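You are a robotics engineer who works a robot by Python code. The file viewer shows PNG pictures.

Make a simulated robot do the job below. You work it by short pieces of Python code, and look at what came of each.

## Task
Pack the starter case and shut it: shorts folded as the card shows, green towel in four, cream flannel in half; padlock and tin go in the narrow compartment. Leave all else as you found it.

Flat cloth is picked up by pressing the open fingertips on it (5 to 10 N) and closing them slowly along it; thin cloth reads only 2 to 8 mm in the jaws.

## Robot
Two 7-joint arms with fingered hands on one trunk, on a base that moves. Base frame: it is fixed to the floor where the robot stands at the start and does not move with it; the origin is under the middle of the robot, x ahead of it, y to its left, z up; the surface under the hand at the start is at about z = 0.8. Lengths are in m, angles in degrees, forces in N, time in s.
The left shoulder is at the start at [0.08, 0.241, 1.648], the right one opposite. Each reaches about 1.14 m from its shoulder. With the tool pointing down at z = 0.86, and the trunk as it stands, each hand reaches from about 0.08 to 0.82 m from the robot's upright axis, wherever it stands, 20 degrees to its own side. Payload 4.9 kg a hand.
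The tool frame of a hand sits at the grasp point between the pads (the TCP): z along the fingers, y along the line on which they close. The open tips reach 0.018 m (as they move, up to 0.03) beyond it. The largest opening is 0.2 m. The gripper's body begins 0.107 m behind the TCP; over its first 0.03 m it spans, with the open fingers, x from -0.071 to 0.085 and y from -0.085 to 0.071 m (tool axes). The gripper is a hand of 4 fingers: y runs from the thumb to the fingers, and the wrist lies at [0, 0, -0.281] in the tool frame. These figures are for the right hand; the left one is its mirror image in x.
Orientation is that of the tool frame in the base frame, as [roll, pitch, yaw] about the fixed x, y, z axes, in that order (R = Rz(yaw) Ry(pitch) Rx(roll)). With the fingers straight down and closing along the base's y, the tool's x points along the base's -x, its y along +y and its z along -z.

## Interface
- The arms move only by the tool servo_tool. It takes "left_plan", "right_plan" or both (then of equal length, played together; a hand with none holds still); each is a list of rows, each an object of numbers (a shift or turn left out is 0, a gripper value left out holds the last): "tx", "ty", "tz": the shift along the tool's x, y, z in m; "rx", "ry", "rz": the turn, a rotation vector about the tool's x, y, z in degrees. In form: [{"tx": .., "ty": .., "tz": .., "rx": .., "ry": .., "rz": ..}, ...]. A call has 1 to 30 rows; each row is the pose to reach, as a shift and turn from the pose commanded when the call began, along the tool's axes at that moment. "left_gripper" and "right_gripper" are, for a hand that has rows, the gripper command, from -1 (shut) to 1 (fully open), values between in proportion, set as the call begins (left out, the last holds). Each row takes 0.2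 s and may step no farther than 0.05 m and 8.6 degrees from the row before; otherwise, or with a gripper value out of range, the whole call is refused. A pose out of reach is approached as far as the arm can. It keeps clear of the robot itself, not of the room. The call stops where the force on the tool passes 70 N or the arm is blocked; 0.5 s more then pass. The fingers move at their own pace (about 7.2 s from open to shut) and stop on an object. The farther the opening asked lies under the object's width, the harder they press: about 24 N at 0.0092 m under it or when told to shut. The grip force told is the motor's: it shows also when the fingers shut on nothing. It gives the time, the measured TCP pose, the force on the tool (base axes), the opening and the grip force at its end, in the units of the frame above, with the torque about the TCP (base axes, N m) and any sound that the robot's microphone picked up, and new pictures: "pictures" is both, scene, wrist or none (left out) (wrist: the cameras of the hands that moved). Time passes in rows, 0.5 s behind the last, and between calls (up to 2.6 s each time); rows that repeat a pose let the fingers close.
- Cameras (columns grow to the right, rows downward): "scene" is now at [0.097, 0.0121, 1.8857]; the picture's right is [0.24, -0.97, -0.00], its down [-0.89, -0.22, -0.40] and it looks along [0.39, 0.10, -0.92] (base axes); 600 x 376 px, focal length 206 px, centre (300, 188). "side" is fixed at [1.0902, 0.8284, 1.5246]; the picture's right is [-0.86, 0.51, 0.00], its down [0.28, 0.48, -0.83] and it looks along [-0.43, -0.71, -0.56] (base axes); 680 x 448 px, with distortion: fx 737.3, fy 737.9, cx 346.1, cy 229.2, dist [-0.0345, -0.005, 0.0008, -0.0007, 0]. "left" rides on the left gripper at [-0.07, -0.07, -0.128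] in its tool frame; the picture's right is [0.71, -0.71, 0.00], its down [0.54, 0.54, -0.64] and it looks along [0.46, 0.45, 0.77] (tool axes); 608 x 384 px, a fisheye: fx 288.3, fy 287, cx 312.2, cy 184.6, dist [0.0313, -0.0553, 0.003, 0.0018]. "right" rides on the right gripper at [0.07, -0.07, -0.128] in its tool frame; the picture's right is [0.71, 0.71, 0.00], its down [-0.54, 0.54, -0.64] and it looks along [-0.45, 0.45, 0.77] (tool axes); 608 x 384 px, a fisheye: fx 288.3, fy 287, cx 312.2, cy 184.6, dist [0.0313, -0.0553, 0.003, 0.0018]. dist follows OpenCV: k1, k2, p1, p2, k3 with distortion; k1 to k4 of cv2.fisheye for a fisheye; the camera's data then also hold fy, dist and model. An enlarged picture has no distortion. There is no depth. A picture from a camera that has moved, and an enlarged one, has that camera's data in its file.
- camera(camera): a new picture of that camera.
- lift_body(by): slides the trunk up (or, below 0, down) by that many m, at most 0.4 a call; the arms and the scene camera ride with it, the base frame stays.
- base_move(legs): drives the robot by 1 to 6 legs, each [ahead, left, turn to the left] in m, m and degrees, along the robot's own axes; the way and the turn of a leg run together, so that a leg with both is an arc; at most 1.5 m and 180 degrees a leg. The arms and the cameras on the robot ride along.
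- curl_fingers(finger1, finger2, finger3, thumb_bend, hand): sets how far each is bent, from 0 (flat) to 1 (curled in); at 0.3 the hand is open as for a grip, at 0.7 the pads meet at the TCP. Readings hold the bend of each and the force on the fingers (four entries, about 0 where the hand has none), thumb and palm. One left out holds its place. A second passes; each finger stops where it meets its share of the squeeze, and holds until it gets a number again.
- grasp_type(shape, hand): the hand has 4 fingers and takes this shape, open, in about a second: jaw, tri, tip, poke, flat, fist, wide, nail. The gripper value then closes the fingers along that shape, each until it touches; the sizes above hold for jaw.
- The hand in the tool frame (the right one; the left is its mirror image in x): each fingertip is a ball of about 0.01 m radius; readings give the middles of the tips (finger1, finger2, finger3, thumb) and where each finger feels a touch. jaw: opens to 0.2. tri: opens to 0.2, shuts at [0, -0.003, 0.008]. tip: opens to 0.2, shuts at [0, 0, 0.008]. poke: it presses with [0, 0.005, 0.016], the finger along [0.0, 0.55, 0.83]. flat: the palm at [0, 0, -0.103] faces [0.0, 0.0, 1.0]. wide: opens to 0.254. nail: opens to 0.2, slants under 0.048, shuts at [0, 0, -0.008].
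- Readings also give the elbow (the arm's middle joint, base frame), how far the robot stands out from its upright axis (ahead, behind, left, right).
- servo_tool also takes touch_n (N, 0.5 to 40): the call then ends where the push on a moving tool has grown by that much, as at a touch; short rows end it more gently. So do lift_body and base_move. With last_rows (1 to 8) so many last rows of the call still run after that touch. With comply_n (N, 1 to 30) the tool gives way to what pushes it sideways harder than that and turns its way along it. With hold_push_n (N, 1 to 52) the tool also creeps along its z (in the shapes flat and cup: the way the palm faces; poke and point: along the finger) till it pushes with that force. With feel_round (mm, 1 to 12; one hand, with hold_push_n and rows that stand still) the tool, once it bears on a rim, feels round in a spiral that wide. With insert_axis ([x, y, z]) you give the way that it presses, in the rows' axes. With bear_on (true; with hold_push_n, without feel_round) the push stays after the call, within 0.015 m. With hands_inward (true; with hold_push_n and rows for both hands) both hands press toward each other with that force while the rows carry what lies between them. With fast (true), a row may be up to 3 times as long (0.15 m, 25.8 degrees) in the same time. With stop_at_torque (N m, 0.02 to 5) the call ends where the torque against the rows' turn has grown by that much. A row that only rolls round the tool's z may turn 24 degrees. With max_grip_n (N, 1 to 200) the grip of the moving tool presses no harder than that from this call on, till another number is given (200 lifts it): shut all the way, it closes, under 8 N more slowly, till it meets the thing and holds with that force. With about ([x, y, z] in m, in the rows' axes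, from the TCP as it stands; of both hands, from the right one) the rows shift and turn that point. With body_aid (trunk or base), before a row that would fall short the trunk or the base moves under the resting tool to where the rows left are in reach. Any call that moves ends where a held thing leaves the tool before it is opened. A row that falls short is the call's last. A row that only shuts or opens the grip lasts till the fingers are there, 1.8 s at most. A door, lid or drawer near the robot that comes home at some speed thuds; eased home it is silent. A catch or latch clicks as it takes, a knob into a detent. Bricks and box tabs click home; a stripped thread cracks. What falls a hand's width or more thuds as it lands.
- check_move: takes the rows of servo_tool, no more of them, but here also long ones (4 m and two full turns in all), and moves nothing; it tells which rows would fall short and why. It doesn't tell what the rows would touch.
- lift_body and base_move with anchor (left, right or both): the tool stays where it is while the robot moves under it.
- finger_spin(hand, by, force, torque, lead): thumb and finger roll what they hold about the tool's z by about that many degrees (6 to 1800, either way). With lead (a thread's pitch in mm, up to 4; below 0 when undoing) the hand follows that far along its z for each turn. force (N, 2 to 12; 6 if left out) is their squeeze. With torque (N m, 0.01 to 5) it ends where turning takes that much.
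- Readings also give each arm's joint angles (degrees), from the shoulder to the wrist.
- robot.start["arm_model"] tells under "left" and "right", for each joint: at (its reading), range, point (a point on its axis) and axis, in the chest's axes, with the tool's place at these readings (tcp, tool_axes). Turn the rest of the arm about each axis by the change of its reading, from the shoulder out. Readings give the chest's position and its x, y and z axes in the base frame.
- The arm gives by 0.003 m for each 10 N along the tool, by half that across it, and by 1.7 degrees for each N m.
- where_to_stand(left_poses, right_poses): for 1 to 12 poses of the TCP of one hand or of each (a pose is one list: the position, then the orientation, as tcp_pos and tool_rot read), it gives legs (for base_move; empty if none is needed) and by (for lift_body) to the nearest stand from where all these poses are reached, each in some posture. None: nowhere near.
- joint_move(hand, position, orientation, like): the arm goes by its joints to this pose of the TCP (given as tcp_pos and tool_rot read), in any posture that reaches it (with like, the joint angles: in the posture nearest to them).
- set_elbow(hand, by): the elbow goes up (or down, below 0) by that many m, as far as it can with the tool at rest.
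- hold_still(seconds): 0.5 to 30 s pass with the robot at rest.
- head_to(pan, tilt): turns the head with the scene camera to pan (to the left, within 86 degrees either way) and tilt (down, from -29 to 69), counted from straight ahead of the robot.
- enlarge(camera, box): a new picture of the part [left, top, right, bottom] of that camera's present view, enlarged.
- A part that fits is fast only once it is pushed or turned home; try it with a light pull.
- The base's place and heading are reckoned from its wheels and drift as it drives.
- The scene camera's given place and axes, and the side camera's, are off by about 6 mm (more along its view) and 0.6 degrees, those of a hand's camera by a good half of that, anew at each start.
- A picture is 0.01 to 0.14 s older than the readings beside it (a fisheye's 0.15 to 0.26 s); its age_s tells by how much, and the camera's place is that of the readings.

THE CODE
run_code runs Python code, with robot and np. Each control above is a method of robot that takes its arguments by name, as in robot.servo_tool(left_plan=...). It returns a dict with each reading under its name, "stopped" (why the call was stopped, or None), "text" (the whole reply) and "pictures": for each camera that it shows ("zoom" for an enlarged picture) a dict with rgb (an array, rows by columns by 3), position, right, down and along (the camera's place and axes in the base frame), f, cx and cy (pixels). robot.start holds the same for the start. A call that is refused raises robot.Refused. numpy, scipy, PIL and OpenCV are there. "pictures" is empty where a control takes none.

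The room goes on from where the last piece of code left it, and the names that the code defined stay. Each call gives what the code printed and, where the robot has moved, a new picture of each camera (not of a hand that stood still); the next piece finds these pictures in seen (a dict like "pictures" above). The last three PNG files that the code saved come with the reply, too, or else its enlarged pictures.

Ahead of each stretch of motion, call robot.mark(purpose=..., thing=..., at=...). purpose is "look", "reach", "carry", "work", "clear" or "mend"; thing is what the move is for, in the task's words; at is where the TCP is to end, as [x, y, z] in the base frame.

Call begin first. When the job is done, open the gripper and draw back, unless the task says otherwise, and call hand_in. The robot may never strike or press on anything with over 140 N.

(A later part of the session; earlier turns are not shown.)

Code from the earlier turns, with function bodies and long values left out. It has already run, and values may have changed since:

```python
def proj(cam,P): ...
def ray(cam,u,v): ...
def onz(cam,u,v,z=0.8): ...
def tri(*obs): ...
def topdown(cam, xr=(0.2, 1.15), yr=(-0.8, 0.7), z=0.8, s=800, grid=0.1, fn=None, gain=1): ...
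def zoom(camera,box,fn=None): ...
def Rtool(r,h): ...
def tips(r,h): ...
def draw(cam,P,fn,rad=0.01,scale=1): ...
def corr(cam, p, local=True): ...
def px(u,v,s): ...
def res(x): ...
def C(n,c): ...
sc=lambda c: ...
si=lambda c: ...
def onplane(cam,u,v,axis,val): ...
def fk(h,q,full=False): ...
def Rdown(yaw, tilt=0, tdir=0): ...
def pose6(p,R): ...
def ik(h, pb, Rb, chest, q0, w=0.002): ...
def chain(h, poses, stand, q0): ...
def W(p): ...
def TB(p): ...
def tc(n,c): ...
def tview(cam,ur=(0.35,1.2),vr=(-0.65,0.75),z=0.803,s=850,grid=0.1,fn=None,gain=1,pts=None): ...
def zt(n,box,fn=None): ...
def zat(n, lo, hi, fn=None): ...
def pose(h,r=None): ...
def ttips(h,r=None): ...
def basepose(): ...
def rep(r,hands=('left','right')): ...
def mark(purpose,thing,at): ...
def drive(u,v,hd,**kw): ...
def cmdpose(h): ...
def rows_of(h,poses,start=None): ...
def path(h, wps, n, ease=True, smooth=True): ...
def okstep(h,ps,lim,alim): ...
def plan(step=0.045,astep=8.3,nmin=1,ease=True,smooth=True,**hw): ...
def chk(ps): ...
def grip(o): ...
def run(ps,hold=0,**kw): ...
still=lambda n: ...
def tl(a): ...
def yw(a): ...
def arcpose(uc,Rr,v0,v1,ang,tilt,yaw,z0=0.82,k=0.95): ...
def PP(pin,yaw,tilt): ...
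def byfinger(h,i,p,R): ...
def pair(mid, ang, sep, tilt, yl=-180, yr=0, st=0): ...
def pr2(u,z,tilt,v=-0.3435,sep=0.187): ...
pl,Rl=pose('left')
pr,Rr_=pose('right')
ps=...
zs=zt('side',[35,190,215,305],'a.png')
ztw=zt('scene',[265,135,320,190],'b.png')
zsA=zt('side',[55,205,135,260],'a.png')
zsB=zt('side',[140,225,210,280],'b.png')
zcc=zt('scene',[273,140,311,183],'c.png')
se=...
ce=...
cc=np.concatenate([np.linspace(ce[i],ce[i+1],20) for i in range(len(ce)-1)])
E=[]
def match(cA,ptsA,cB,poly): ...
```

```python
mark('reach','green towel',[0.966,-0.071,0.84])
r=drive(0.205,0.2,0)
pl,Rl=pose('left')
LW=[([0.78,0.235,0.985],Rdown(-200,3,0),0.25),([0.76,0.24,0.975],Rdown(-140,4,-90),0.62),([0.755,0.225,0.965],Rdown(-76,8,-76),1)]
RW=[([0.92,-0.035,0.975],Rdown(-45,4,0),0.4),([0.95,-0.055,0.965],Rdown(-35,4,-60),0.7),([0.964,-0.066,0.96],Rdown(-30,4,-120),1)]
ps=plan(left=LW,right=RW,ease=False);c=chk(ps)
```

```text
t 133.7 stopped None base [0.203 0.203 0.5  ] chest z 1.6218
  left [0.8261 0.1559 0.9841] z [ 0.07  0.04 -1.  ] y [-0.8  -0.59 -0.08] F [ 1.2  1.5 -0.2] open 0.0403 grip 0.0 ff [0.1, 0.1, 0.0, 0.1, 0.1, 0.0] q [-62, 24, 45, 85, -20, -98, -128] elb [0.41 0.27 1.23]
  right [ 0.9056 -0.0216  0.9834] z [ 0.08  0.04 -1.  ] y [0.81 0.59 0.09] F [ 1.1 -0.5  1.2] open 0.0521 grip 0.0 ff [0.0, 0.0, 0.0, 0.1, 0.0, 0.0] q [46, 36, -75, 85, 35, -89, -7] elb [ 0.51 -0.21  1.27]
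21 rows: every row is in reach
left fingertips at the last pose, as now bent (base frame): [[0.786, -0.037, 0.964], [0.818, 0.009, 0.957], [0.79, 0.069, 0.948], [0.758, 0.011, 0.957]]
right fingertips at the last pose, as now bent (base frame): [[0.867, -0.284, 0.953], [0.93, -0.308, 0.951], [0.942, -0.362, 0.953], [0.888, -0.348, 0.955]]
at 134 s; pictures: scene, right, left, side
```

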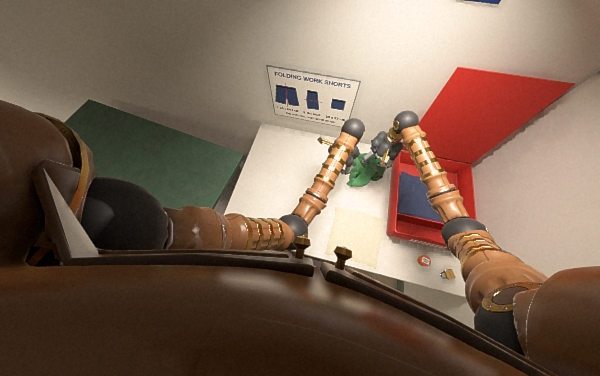

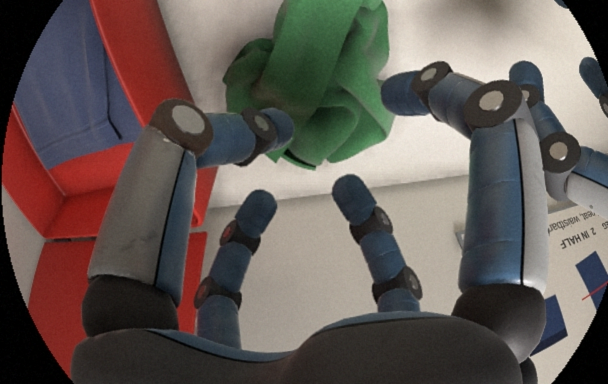

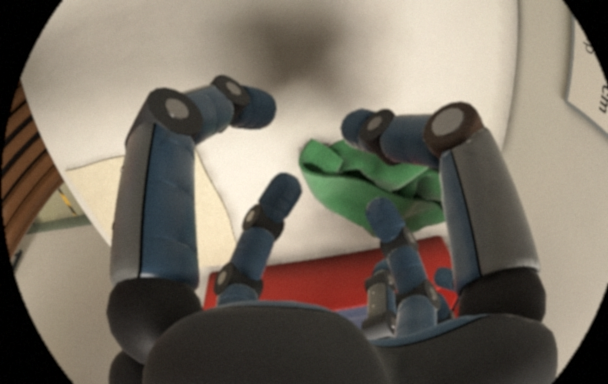

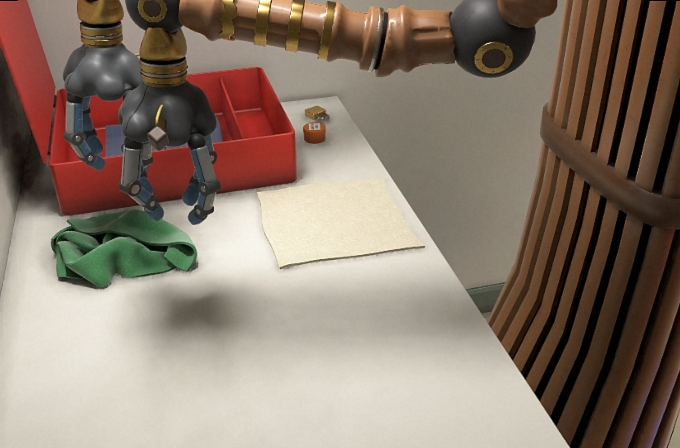

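```python
zsh=zt('scene',[385,140,480,255],'a.png')
r=run(ps,left_gripper=grip(0.028))
r=rep(robot.curl_fingers(finger1=0.0,hand='right'))
r=rep(robot.lift_body(by=-0.075))
for h in ('left','right'): print(r[h+'_fingertips'],r[h+'_bend'],r[h+'_shape'])
zs=zt('side',[20,120,260,305],'b.png')
cr=tc('right',robot.camera(camera='right')['pictures']['right'])
tview(cr,ur=(0.76,1.1),vr=(-0.2,0.15),s=2200,grid=0.02,z=0.83,fn='c.png',gain=1.3,pts=[[1.008,-0.071],[0.9745,-0.0366],[0.9735,-0.1056],[0.981,-0.045],[0.951,-0.097]]);
```

```text
t 138.3 stopped None base [0.206 0.204 0.2  ] chest z 1.6218
  left [0.7548 0.228  0.9654] z [ 0.03 -0.13 -0.99] y [0.97 0.25 0.  ] F [ 0.8 -0.1 -0.2] open 0.0269 grip 0.0 ff [0.0, 0.0, 0.0, 0.0, 0.1, 0.1] q [-89, 29, 93, 100, -21, -96, 7] elb [0.33 0.23 1.23]
  right [ 0.9637 -0.0635  0.9613] z [-0.03 -0.06 -1.  ] y [ 0.5   0.86 -0.07] F [ 0.  -1.2 -0.1] open 0.0521 grip 0.1 ff [0.0, 0.1, 0.1, 0.0, 0.1, 0.0] q [34, 48, -75, 62, 44, -85, -34] elb [ 0.59 -0.19  1.33]
  > left joints allow a turn about the tool's z of: [200.0, -220.0]
  > right joints allow a turn about the tool's z of: [230.0, -140.0]
t 140.2 stopped None base [0.206 0.204 0.2  ] chest z 1.6218
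  left [0.7549 0.228  0.9655] z [ 0.04 -0.13 -0.99] y [0.97 0.24 0.  ] F [ 0.6 -0.2 -0.4] open 0.0269 grip 0.0 ff [0.0, 0.0, 0.1, 0.0, 0.1, 0.0] q [-89, 29, 93, 100, -21, -96, 6] elb [0.33 0.23 1.23]
  right [ 0.9637 -0.0634  0.9612] z [-0.03 -0.06 -1.  ] y [ 0.5   0.86 -0.07] F [ 0.1 -1.3 -0.1] open 0.12 grip 0.0 ff [0.0, 0.0, 0.0, 0.0, 0.0, 0.0] q [34, 48, -75, 62, 44, -85, -34] elb [ 0.59 -0.19  1.33]
t 141.7 stopped None base [0.207 0.204 0.2  ] chest z 1.5466
  left [0.7548 0.2278 0.8903] z [ 0.04 -0.13 -0.99] y [0.97 0.24 0.  ] F [ 1.4  0.4 -1.1] open 0.0269 grip 0.1 ff [0.0, 0.0, 0.1, 0.1, 0.0, 0.1] q [-89, 29, 93, 100, -22, -96, 6] elb [0.33 0.23 1.16]
  right [ 0.9639 -0.0643  0.8866] z [-0.03 -0.06 -1.  ] y [ 0.5   0.86 -0.07] F [ 1.  -0.5  1.1] open 0.1267 grip 0.0 ff [0.0, 0.0, 0.0, 0.0, 0.0, 0.0] q [34, 48, -76, 62, 44, -85, -34] elb [ 0.59 -0.2   1.26]
[[-0.1451, 0.0001, -0.0134], [-0.0003, 0.024, 0.0077], [0.1459, 0.0, -0.0128], [0.0008, -0.0246, 0.0079]] [0.0, 0.64, 0.0, 0.65] tip
[[0.138, 0.0, -0.0086], [-0.0001, 0.0285, 0.0081], [-0.0489, -0.0004, 0.0078], [0.0002, -0.0283, 0.0086]] [0.11, 0.62, 0.55, 0.62] fingers
at 142 s; pictures: scene, right, left, side, a.png, b.png, c.png
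```

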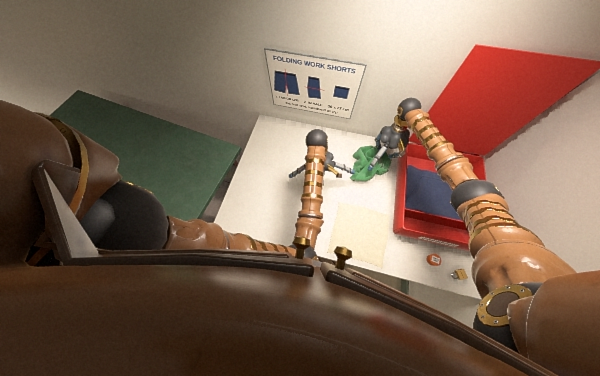

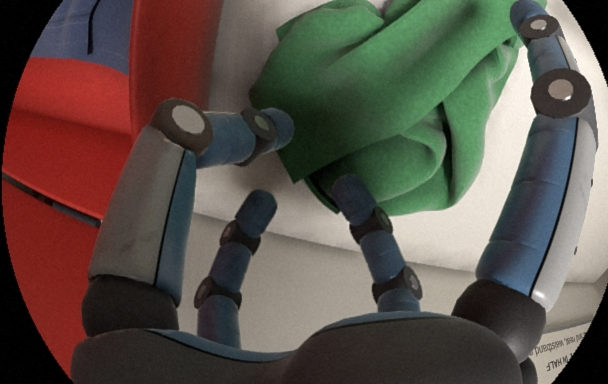

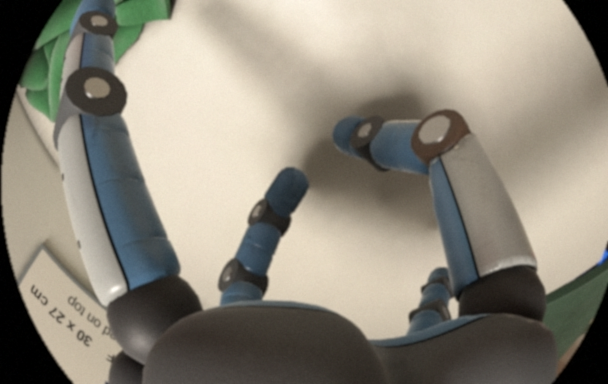

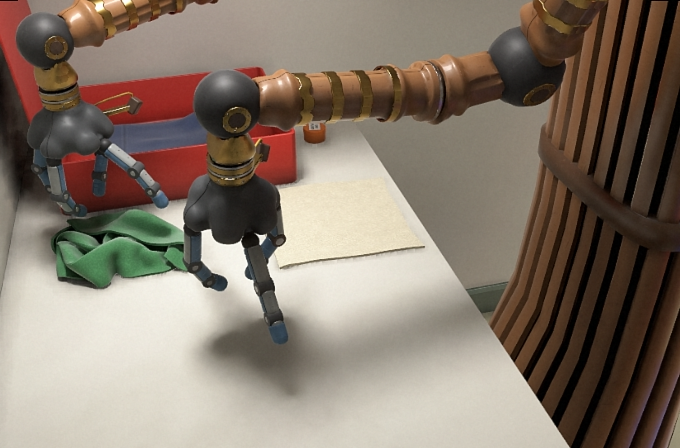

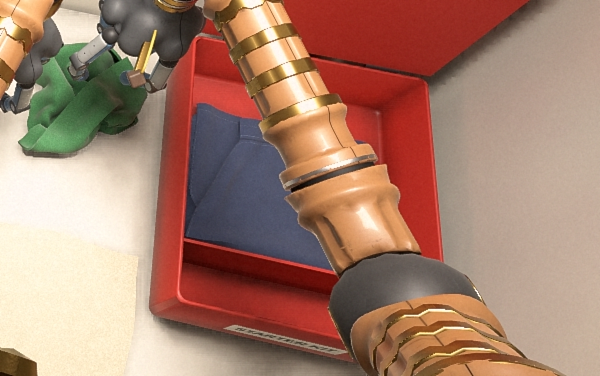

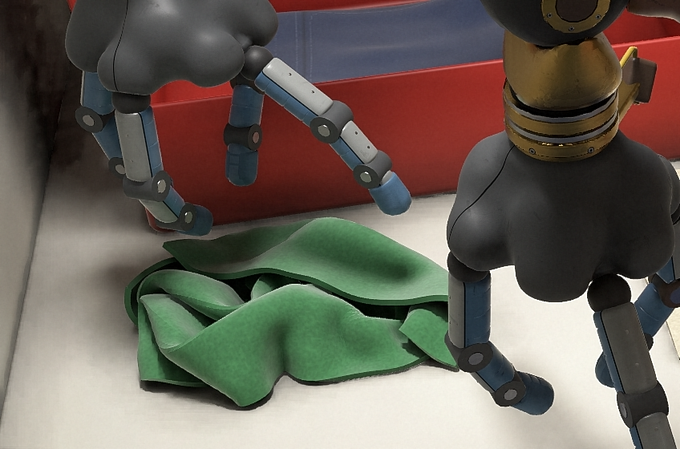

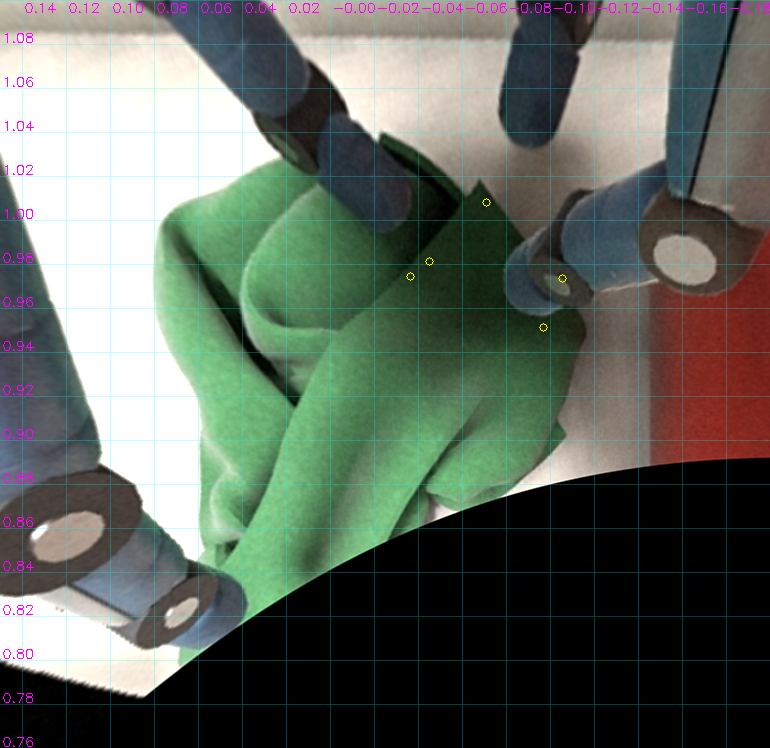

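```python
ps=plan(step=0.015,right=[([0.968,-0.0675,0.838],Rdown(-30,1,-120))]);r=run(ps,hold=1)
print(ttips('right').round(3))
zs=zt('side',[20,150,200,300],'b.png');zt('right',[200,40,440,260],'a.png');
```

```text
t 143.2 stopped None base [0.206 0.204 0.2  ] chest z 1.5466
  right [ 0.9675 -0.0672  0.8375] z [-0.01 -0.02 -1.  ] y [ 0.5   0.87 -0.02] F [-0.3 -1.2  0.8] open 0.1267 grip 0.0 ff [0.1, 0.1, 0.0, 0.0, 0.1, 0.0] q [32, 46, -74, 55, 45, -77, -38] elb [ 0.59 -0.18  1.25]
  > right joints allow a turn about the tool's z of: [230.0, -140.0]
[[ 0.848  0.002  0.846]
 [ 0.982 -0.043  0.829]
 [ 1.01  -0.092  0.83 ]
 [ 0.953 -0.092  0.829]]
at 143 s; pictures: scene, right, side, b.png, a.png
```

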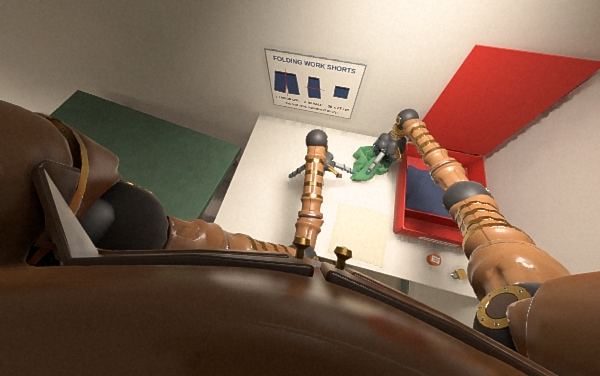

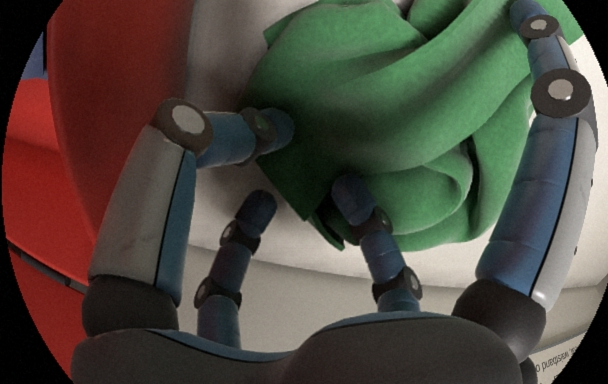

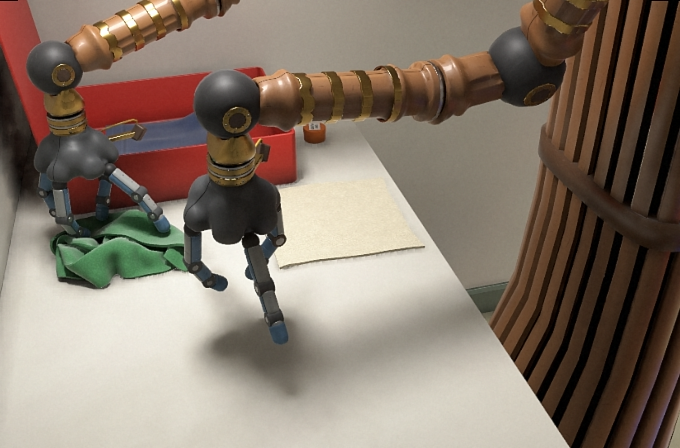

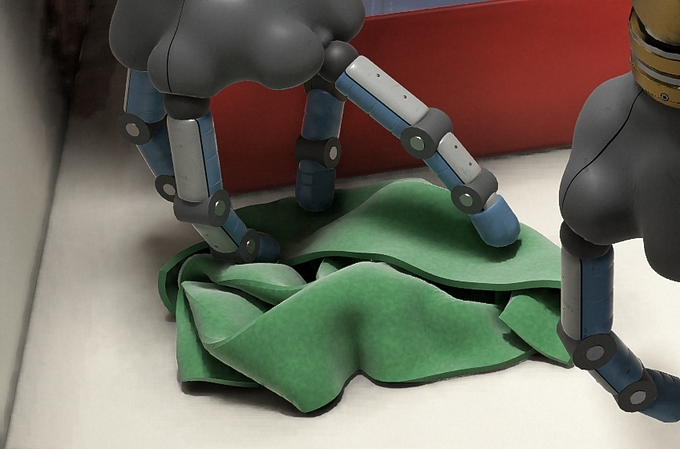

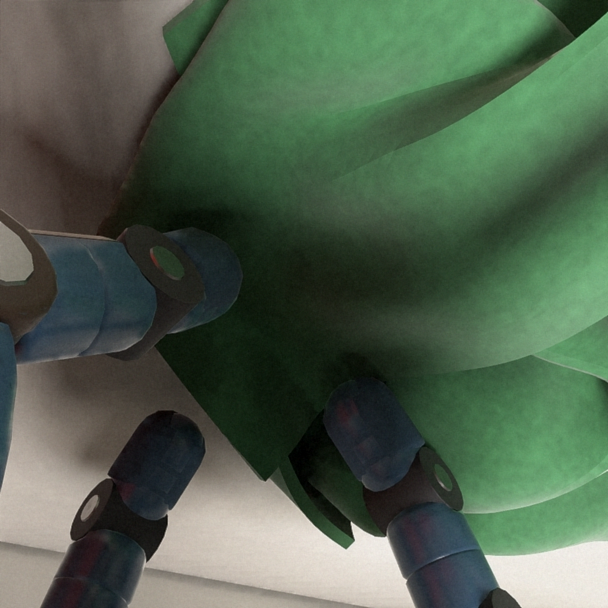

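```python
ps=plan(right=[([0.968,-0.0675,0.8345],Rdown(-30))]);r=run(ps)
r=rep(robot.curl_fingers(finger2=0.8,thumb_bend=0.8,hand='right'),('right',))
print(r['right_fingertips'],r['right_bend'])
zs=zt('side',[20,150,200,300],'b.png');zt('right',[200,40,440,260],'a.png');
```

```text
t 144.0 stopped None base [0.206 0.204 0.2  ] chest z 1.5466
  right [ 0.9687 -0.0679  0.8345] z [ 0.    0.01 -1.  ] y [0.5  0.87 0.01] F [-0.3 -1.2  1.2] open 0.1267 grip 0.0 ff [0.0, 0.1, 0.0, 0.0, 0.0, 0.0] q [33, 46, -74, 54, 45, -76, -39] elb [ 0.59 -0.18  1.25]
  > right joints allow a turn about the tool's z of: [230.0, -140.0]
t 145.2 stopped None base [0.206 0.204 0.2  ] chest z 1.5466
  right [ 0.9689 -0.0679  0.8346] z [ 0.  0. -1.] y [0.5  0.87 0.01] F [-0.2 -1.1  0.7] open 0.1229 grip 0.1 ff [0.0, 0.0, 0.0, 0.0, 0.1, 0.0] q [33, 46, -74, 54, 45, -76, -39] elb [ 0.59 -0.18  1.25]
[[0.138, 0.0, -0.0086], [-0.0007, 0.0139, 0.0033], [-0.0489, -0.0004, 0.0078], [-0.0001, -0.0003, 0.0026]] [0.11, 0.7, 0.55, 0.73]
at 145 s; pictures: scene, right, side, b.png, a.png
```

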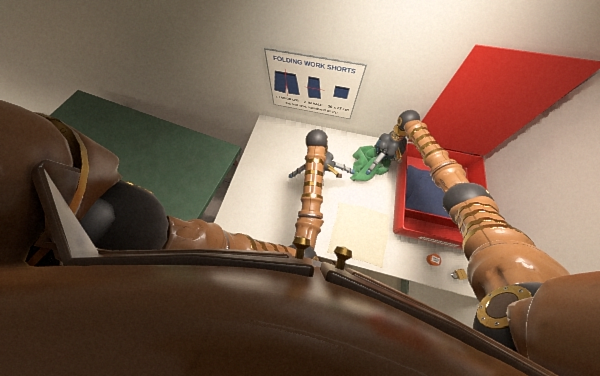

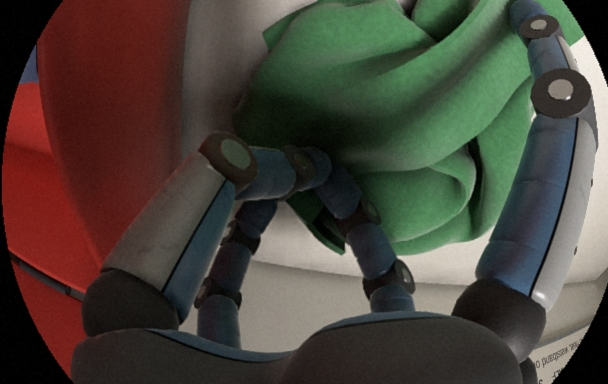

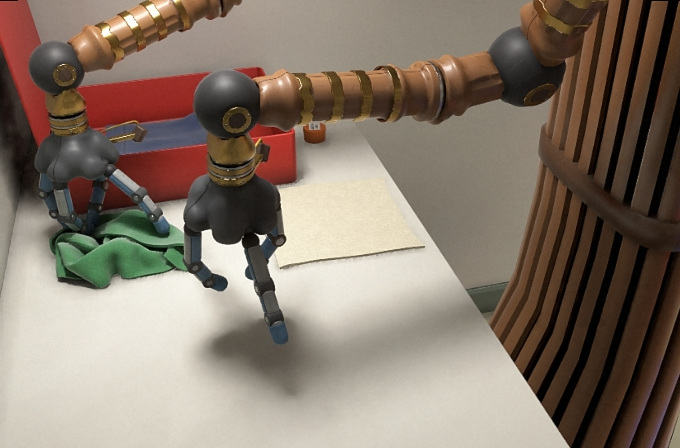

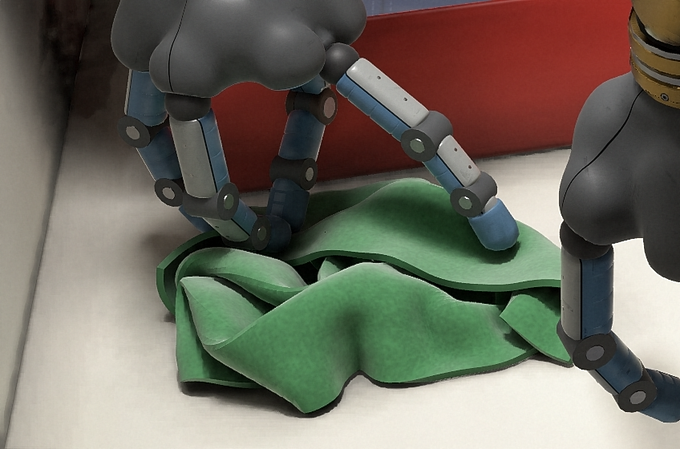

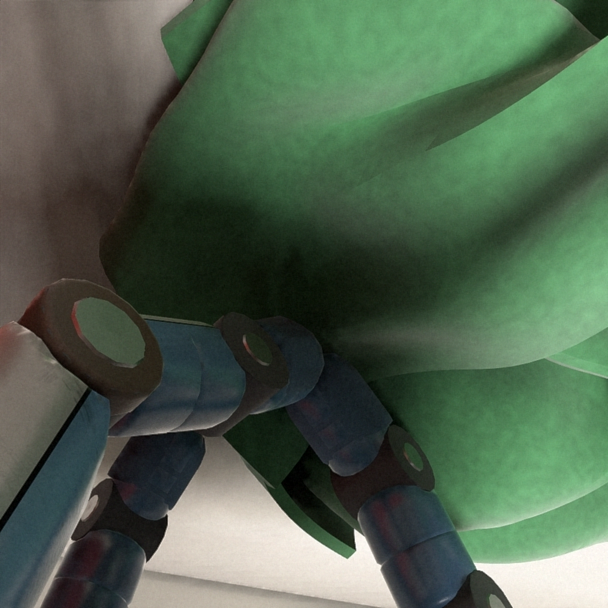

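```python
mark('mend','green towel',[0.965,-0.07,0.828])
ps=plan(right=[([0.968,-0.0675,0.858],Rdown(-30))],step=0.015);r=run(ps)
zt('right',[200,40,440,260],'c.png');
r=rep(robot.curl_fingers(finger2=0.61,thumb_bend=0.61,hand='right'),('right',))
print(r['right_fingertips'],r['right_bend'])
zs=zt('side',[40,180,150,270],'b.png');zr=zt('right',[200,40,440,260],'a.png');
```

```text
t 146.0 stopped stopped in row 2 (right hand): the held thing left the tool; the commanded pose is now the measured one base [0.206 0.204 0.2  ] chest z 1.5466
  right [ 0.9677 -0.0677  0.8585] z [-0.   -0.01 -1.  ] y [ 0.5   0.87 -0.01] F [ 0.7 -1.7 -0.7] open 0.1229 grip 0.0 ff [0.0, 0.0, 0.1, 0.0, 0.1, 0.1] q [34, 46, -74, 59, 45, -80, -37] elb [ 0.58 -0.19  1.25]
  > right joints allow a turn about the tool's z of: [230.0, -140.0]
  > stopped in row 2 (right hand): the held thing left the tool; the commanded pose is now the measured one
t 147.1 stopped None base [0.206 0.204 0.2  ] chest z 1.5466
  right [ 0.968  -0.0677  0.8588] z [-0.   -0.01 -1.  ] y [ 0.5   0.87 -0.01] F [ 0.6 -1.3 -0.5] open 0.1272 grip 0.1 ff [0.0, 0.0, 0.0, 0.0, 0.0, 0.0] q [34, 46, -74, 59, 45, -80, -37] elb [ 0.58 -0.19  1.25]
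[[0.138, 0.0, -0.0086], [0.0001, 0.0317, 0.0075], [-0.0489, -0.0004, 0.0078], [0.0003, -0.0316, 0.008]] [0.11, 0.61, 0.55, 0.61]
at 147 s; pictures: scene, right, side, c.png, b.png, a.png
```

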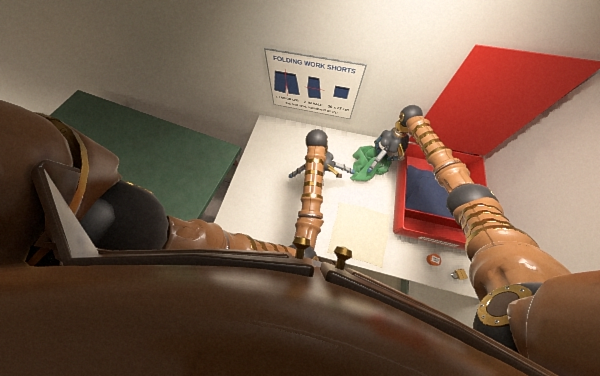

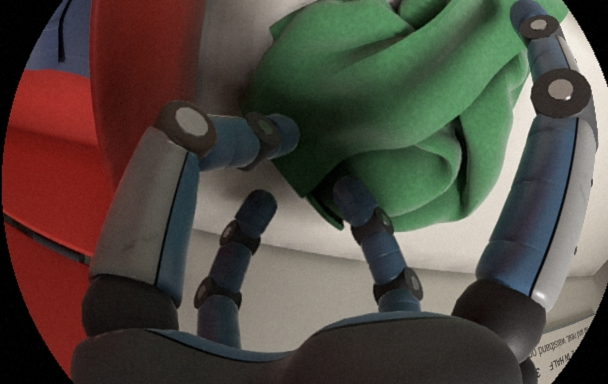

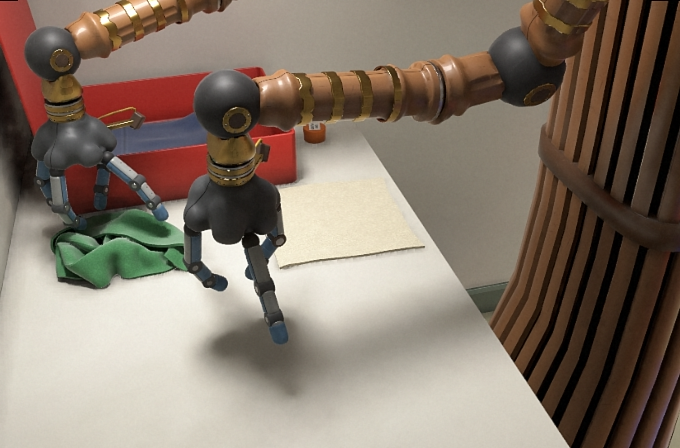

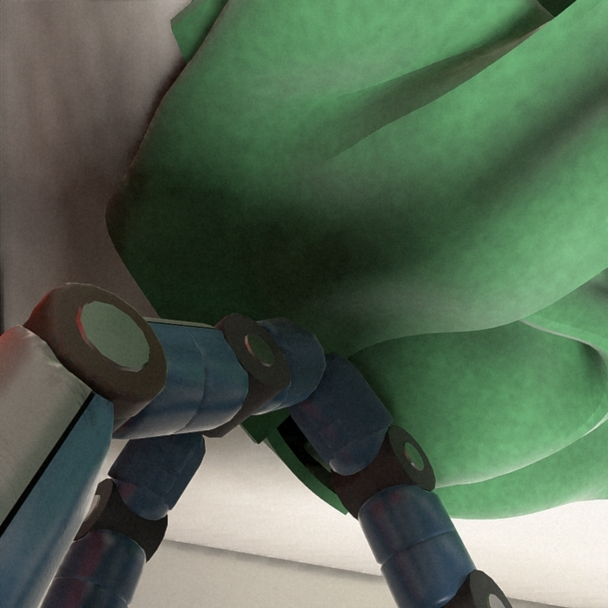

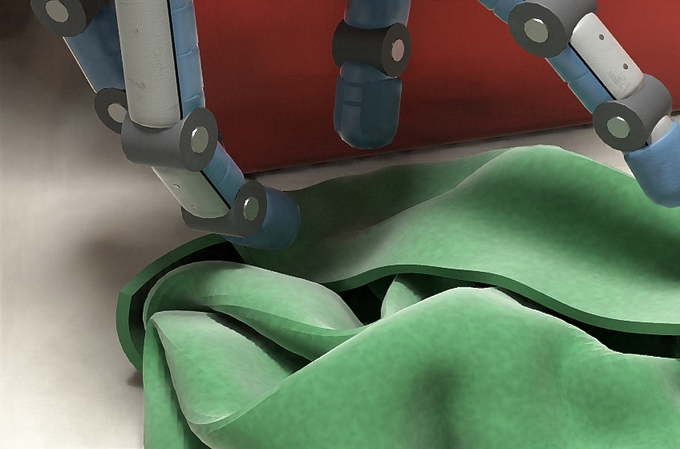

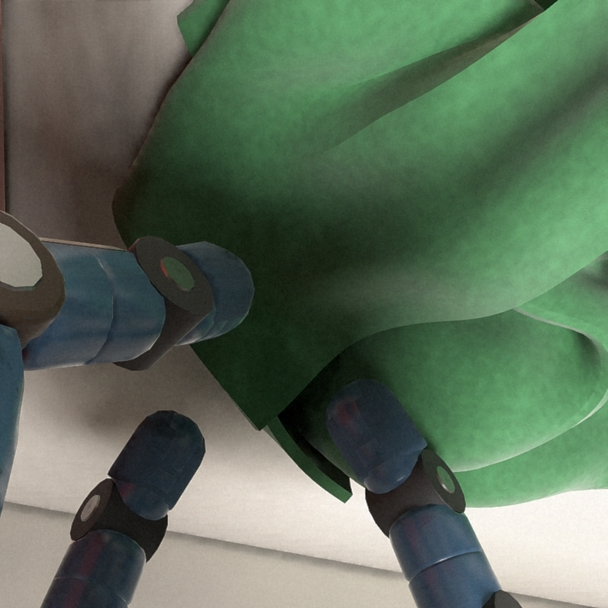

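```python
mark('reach','green towel',[0.806,0.053,0.826])
robot.curl_fingers(finger1=0.55,hand='right');r=rep(robot.hold_still(seconds=0.5),()) if False else None
RB=Rdown(-76,8,-76)
ps=plan(nmin=10,left=[([0.785,0.14,0.878],RB,0.55),([0.80,0.085,0.862],RB,1)],right=[([0.972,-0.07,0.93],None,0.55),([0.975,-0.075,0.975],Rdown(-40),1)]);c=chk(ps)
r=run(ps)
cl=tc('left',robot.camera(camera='left')['pictures']['left'])
zl=zt('left',[180,40,420,260],'a.png');zs=zt('side',[120,190,240,290],'b.png')
tview(cl,ur=(0.72,0.92),vr=(-0.05,0.17),s=3200,grid=0.02,z=0.815,fn='c.png',pts=[[0.8198,0.0816],[0.8526,0.0558],[0.802,0.068],[0.8106,0.055]]);
```

```text
10 rows: every row is in reach
left fingertips at the last pose, as now bent (base frame): [[0.787, -0.28, 0.895], [0.816, -0.141, 0.854], [0.797, 0.008, 0.854], [0.768, -0.139, 0.854]]
right fingertips at the last pose, as now bent (base frame): [[0.866, -0.265, 0.964], [0.943, -0.322, 0.967], [0.943, -0.38, 0.967], [0.89, -0.358, 0.967]]
t 150.9 stopped None base [0.206 0.204 0.2  ] chest z 1.5468
  left [0.8    0.085  0.8622] z [ 0.03 -0.13 -0.99] y [ 0.97  0.24 -0.  ] F [ 1.9  0.4 -0.4] open 0.0269 grip 0.0 ff [0.0, 0.0, 0.0, 0.0, 0.1, 0.0] q [-79, 38, 81, 78, -30, -84, 17] elb [0.38 0.17 1.2 ]
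  right [ 0.9746 -0.0748  0.975 ] z [ 0. -0. -1.] y [0.64 0.77 0.  ] F [ 0.9 -0.5 -1.9] open 0.0422 grip 0.0 ff [0.0, 0.0, 0.0, 0.1, 0.0, 0.1] q [39, 50, -70, 73, 45, -93, -24] elb [ 0.58 -0.22  1.27]
  > left joints allow a turn about the tool's z of: [210.0, -180.0]
  > right joints allow a turn about the tool's z of: [220.0, -160.0]
at 151 s; pictures: scene, right, left, side, a.png, b.png, c.png
```

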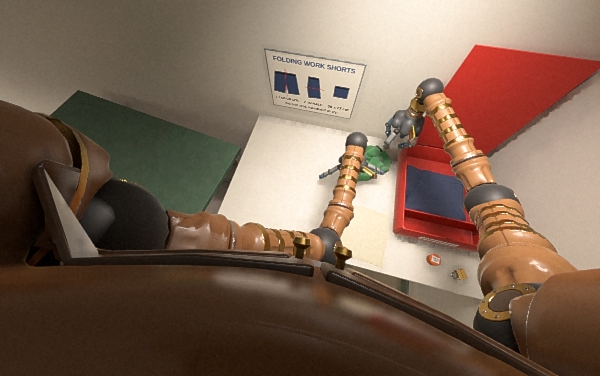

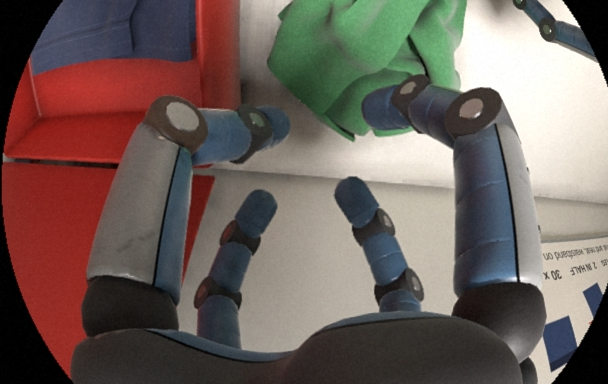

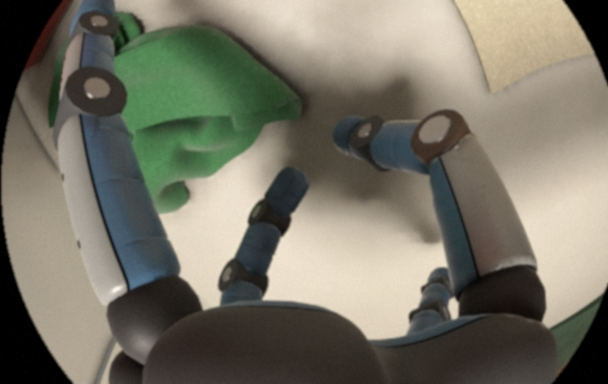

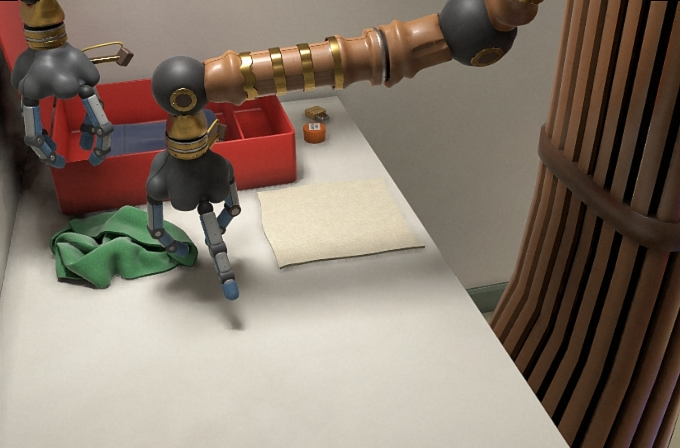

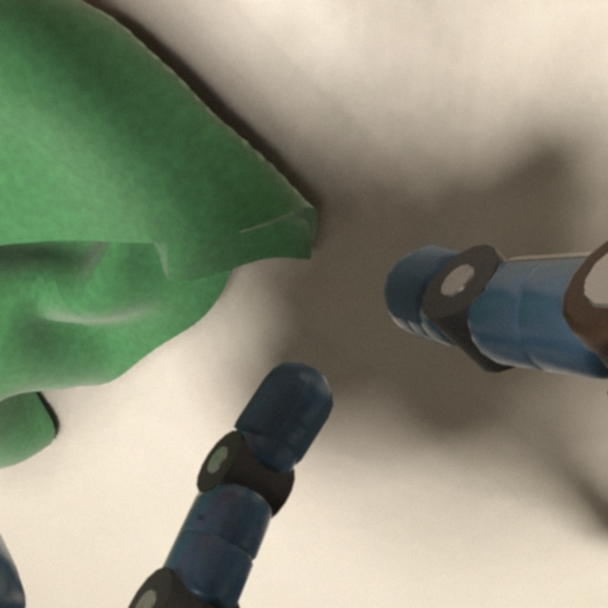

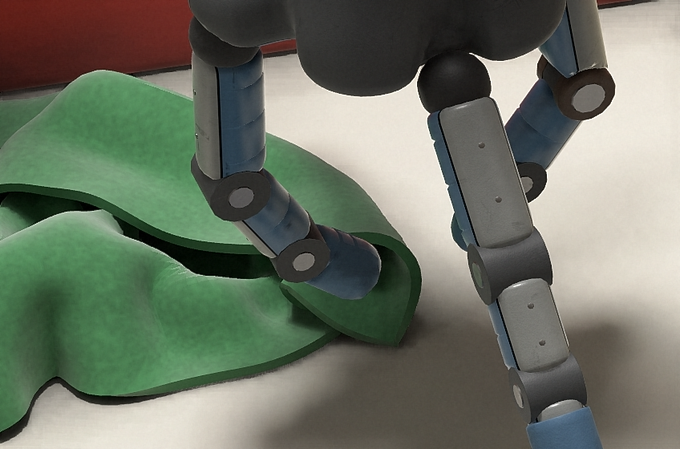

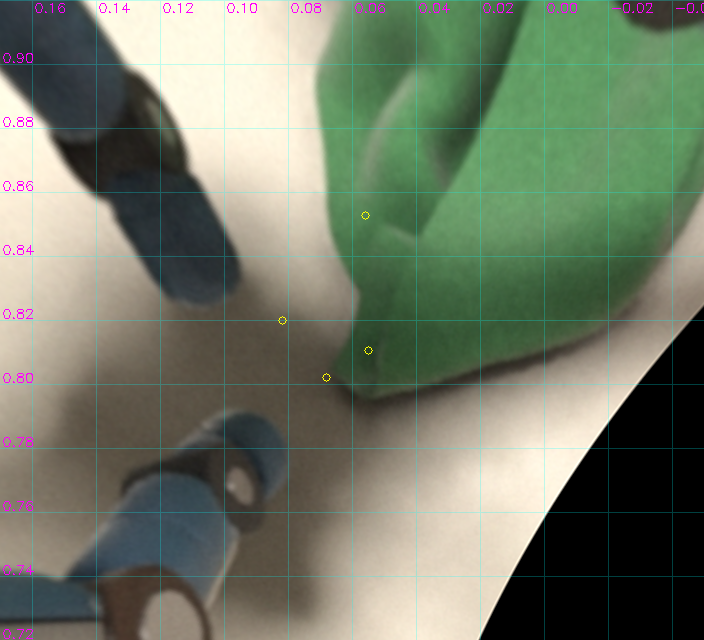

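```python
print('B',tri((zl,311,258),(zs,403,343)))
match(zs,[(403,343),(412,315),(418,285),(412,255),(390,237),(360,234),(270,248),(200,238)],zl,[(311,258),(316,215),(303,208),(240,231),(160,244),(0,245)]);
match(zs,[(370,338),(330,322),(290,298)],zl,[(311,258),(270,260),(230,270),(170,280),(160,244)]);
```

```text
B (array([0.8081, 0.0714, 0.8011]), [0.0009, 0.0009])
(403, 343) [312. 247.] (array([0.8072, 0.0688, 0.799 ]), [0.0001, 0.0001])
(412, 315) [314. 236.] (array([0.8024, 0.0638, 0.8073]), [0.0, 0.0])
(418, 285) [314. 235.] (array([0.7987, 0.0608, 0.8182]), [0.0, 0.0])
(412, 255) [290. 213.] (array([0.7992, 0.0505, 0.825 ]), [0.0001, 0.0001])
(390, 237) [261. 223.] (array([0.8058, 0.0476, 0.8323]), [0.0002, 0.0002])
(360, 234) [223. 234.] (array([0.8164, 0.0447, 0.8337]), [0.0002, 0.0002])
(270, 248) [120. 244.] (array([0.8496, 0.0333, 0.826 ]), [0.0002, 0.0002])
(200, 238) [ 27. 245.] (array([0.8748, 0.0195, 0.8264]), [0.0004, 0.0004])
(370, 338) [279. 260.] (array([0.8188, 0.0663, 0.8017]), [0.0, 0.0])
(330, 322) [233. 269.] (array([0.832 , 0.0604, 0.8075]), [0.0001, 0.0001])
(290, 298) [182. 278.] (array([0.845 , 0.053 , 0.8158]), [0.0001, 0.0001])
at 151 s; pictures: none, as the robot has not moved
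```

```python
def at_pin(pin,R): return (np.array(pin,float)-0.008*R[:,2],R)
ps=plan(nmin=8,left=[at_pin([0.797,0.071,0.825],RB)+(0.45,),at_pin([0.799,0.063,0.8175],RB)+(0.62,),at_pin([0.8035,0.043,0.8175],RB)+(1,)]);r=run(ps)
zs=zt('side',[120,190,240,290],'b.png')
r=rep(robot.servo_tool(left_plan=still(6),left_gripper=-1),('left',))
print(r['left_fingertips'])
zl=zt('left',[180,40,420,260],'a.png');zs=zt('side',[120,190,240,290],'c.png')
```

```text
t 152.8 stopped None base [0.206 0.204 0.2  ] chest z 1.5469
  left [0.8033 0.0437 0.8251] z [ 0.03 -0.13 -0.99] y [ 0.97  0.24 -0.  ] F [2.3 0.2 0. ] open 0.0269 grip 0.1 ff [0.1, 0.1, 0.0, 0.0, 0.0, 0.0] q [-76, 40, 78, 67, -32, -77, 21] elb [0.4  0.17 1.21]
  > left joints allow a turn about the tool's z of: [210.0, -170.0]
t 155.7 stopped None base [0.206 0.204 0.2  ] chest z 1.5469
  left [0.8028 0.0451 0.8259] z [ 0.03 -0.12 -0.99] y [ 0.97  0.24 -0.  ] F [2.4 1.4 2.1] open 0.0 grip 24.1 ff [0.0, 0.1, 2.3, 0.0, 0.0, 0.0] q [-75, 40, 78, 67, -32, -77, 22] elb [0.4  0.17 1.21]
  > left joints allow a turn about the tool's z of: [210.0, -170.0]
[[-0.1163, 0.0, 0.0058], [-0.0001, 0.0059, 0.0102], [0.1263, 0.0001, 0.0017], [0.0001, -0.0071, 0.0089]]
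at 156 s; pictures: scene, left, side, b.png, a.png, c.png
```

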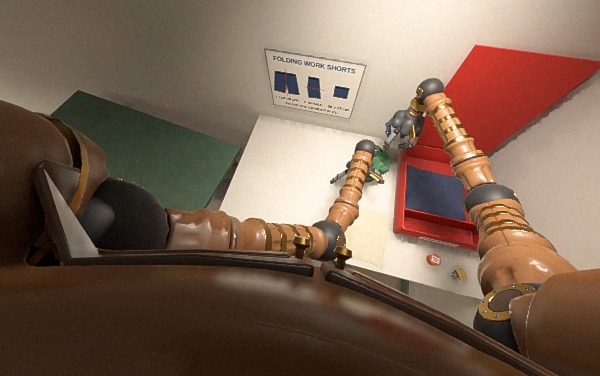

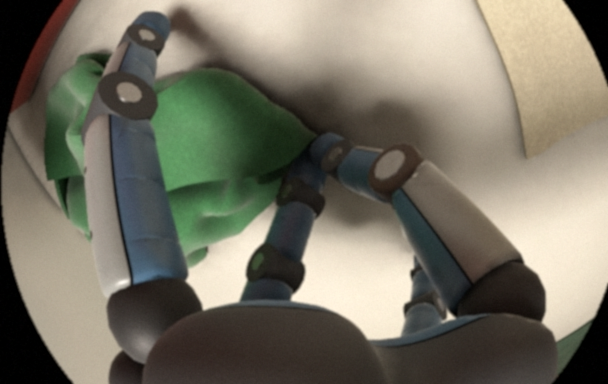

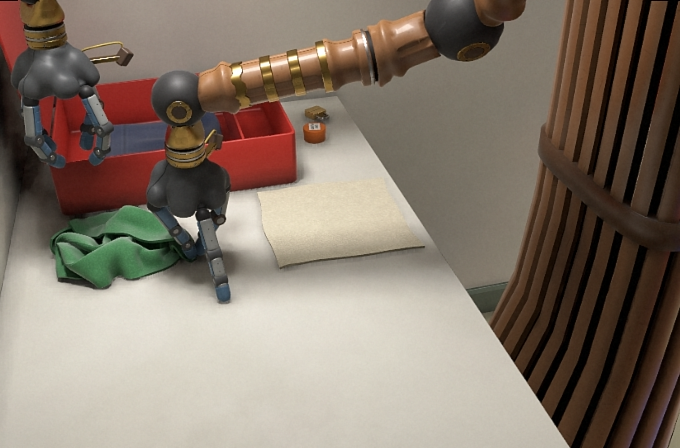

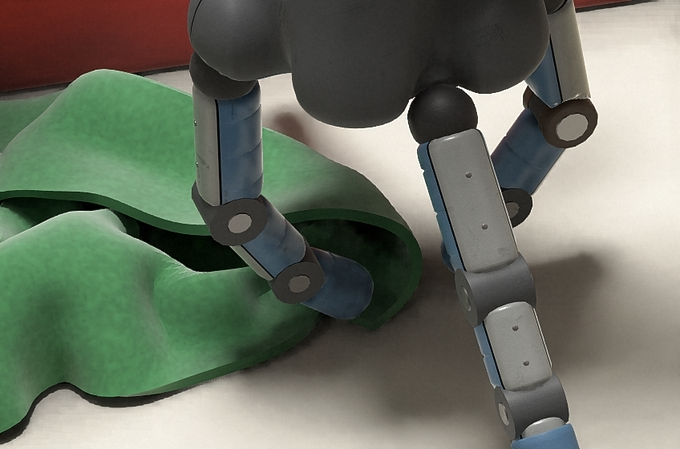

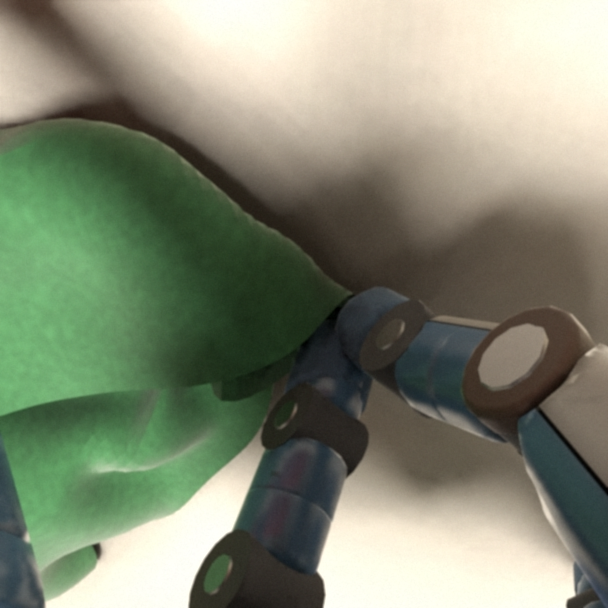

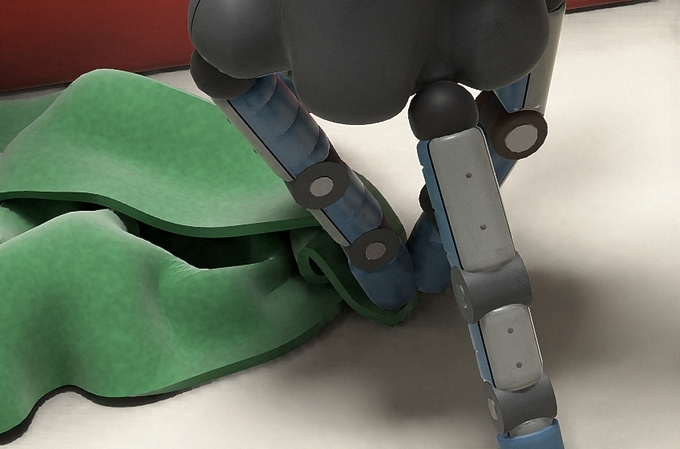

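```python
pl,Rl=pose('left')
ps=plan(step=0.012,left=[(pl+[-0.005,0.012,0.032],None)]);r=run(ps)
print(r['left_fingertips'])
zl=zt('left',[180,40,420,260],'a.png');zs=zt('side',[120,190,240,290],'c.png')
```

```text
t 156.9 stopped None base [0.206 0.204 0.2  ] chest z 1.5471
  left [0.7982 0.0564 0.857 ] z [ 0.04 -0.13 -0.99] y [0.97 0.24 0.  ] F [ 1.2 -1.2 -1.6] open 0.0 grip 2.9 ff [0.0, 0.1, 0.0, 0.0, 0.0, 0.0] q [-79, 40, 80, 75, -31, -82, 19] elb [0.38 0.17 1.21]
  > left joints allow a turn about the tool's z of: [210.0, -180.0]
[[-0.1352, 0.0001, -0.0041], [0.0, 0.0103, 0.01], [0.1359, 0.0004, -0.0058], [0.0001, -0.0071, 0.0089]]
at 157 s; pictures: scene, left, side, a.png, c.png
```

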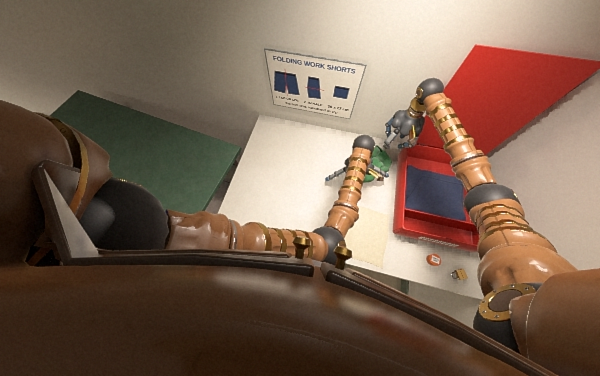

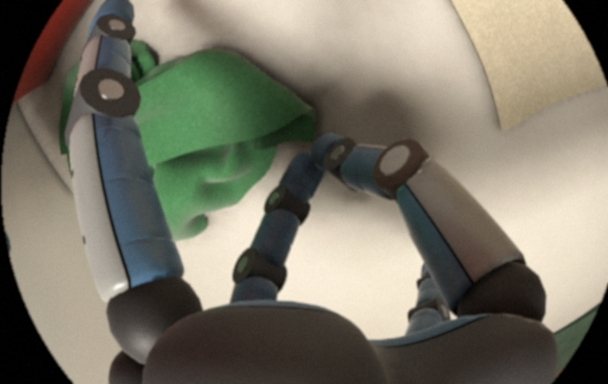

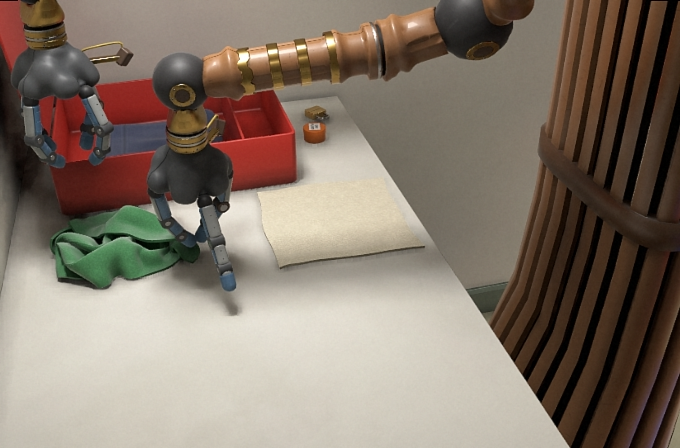

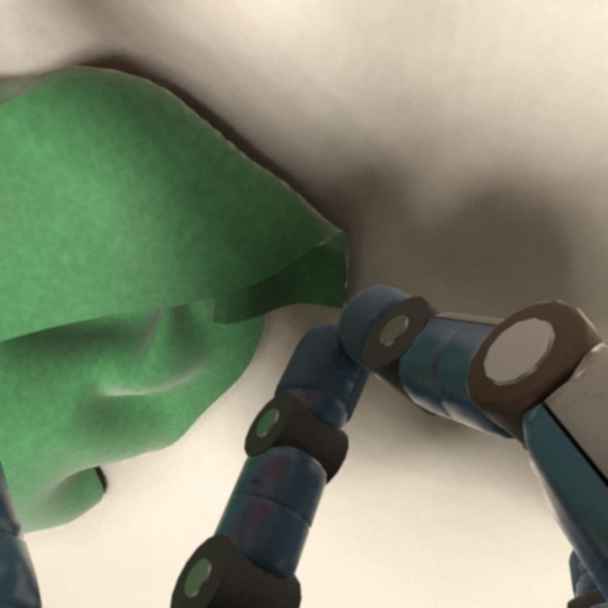

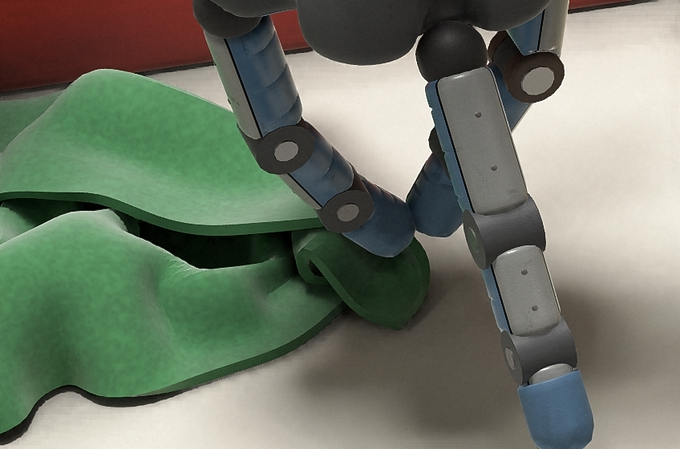

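```python
print('B',tri((zl,341,305),(zs,400,328)))
match(zs,[(400,328),(415,305),(427,275),(422,250),(310,225),(220,230)],zl,[(341,305),(347,250),(340,232),(270,275),(200,300),(0,340)]);
match(zs,[(360,314),(335,285),(315,262)],zl,[(341,305),(290,305),(255,316),(215,322),(208,302)]);
zc2=zt('scene',[345,140,395,190],'a.png')
print([onz(zl,*p,z).round(3) for p,z in [((340,232),0.82),((280,185),0.818),((180,100),0.818)]])
```

```text
B (array([0.8066, 0.0606, 0.7999]), [0.0008, 0.0008])
(400, 328) [314. 248.] (array([0.8073, 0.0422, 0.7873]), [0.0001, 0.0001])
(415, 305) [343. 289.] (array([0.8007, 0.0541, 0.8049]), [0.0001, 0.0001])
(427, 275) [345. 271.] (array([0.7947, 0.0466, 0.8124]), [0.0001, 0.0001])
(422, 250) [342. 294.] (array([0.7952, 0.0484, 0.8251]), [0.0001, 0.0001])
(310, 225) [192. 302.] (array([0.8344, 0.0279, 0.8302]), [0.0003, 0.0003])
(220, 230) [100. 320.] (array([0.8665, 0.0194, 0.8279]), [0.0005, 0.0005])
(360, 314) [289. 305.] (array([0.821 , 0.0514, 0.8028]), [0.0, 0.0])
(335, 285) [255. 316.] (array([0.8284, 0.0458, 0.8137]), [0.0, 0.0])
(315, 262) [225. 320.] (array([0.8342, 0.0402, 0.8214]), [0.0001, 0.0001])
[array([0.788, 0.033, 0.82 ]), array([0.796, 0.014, 0.818]), array([ 0.808, -0.017,  0.818])]
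at 157 s; pictures: a.png
```

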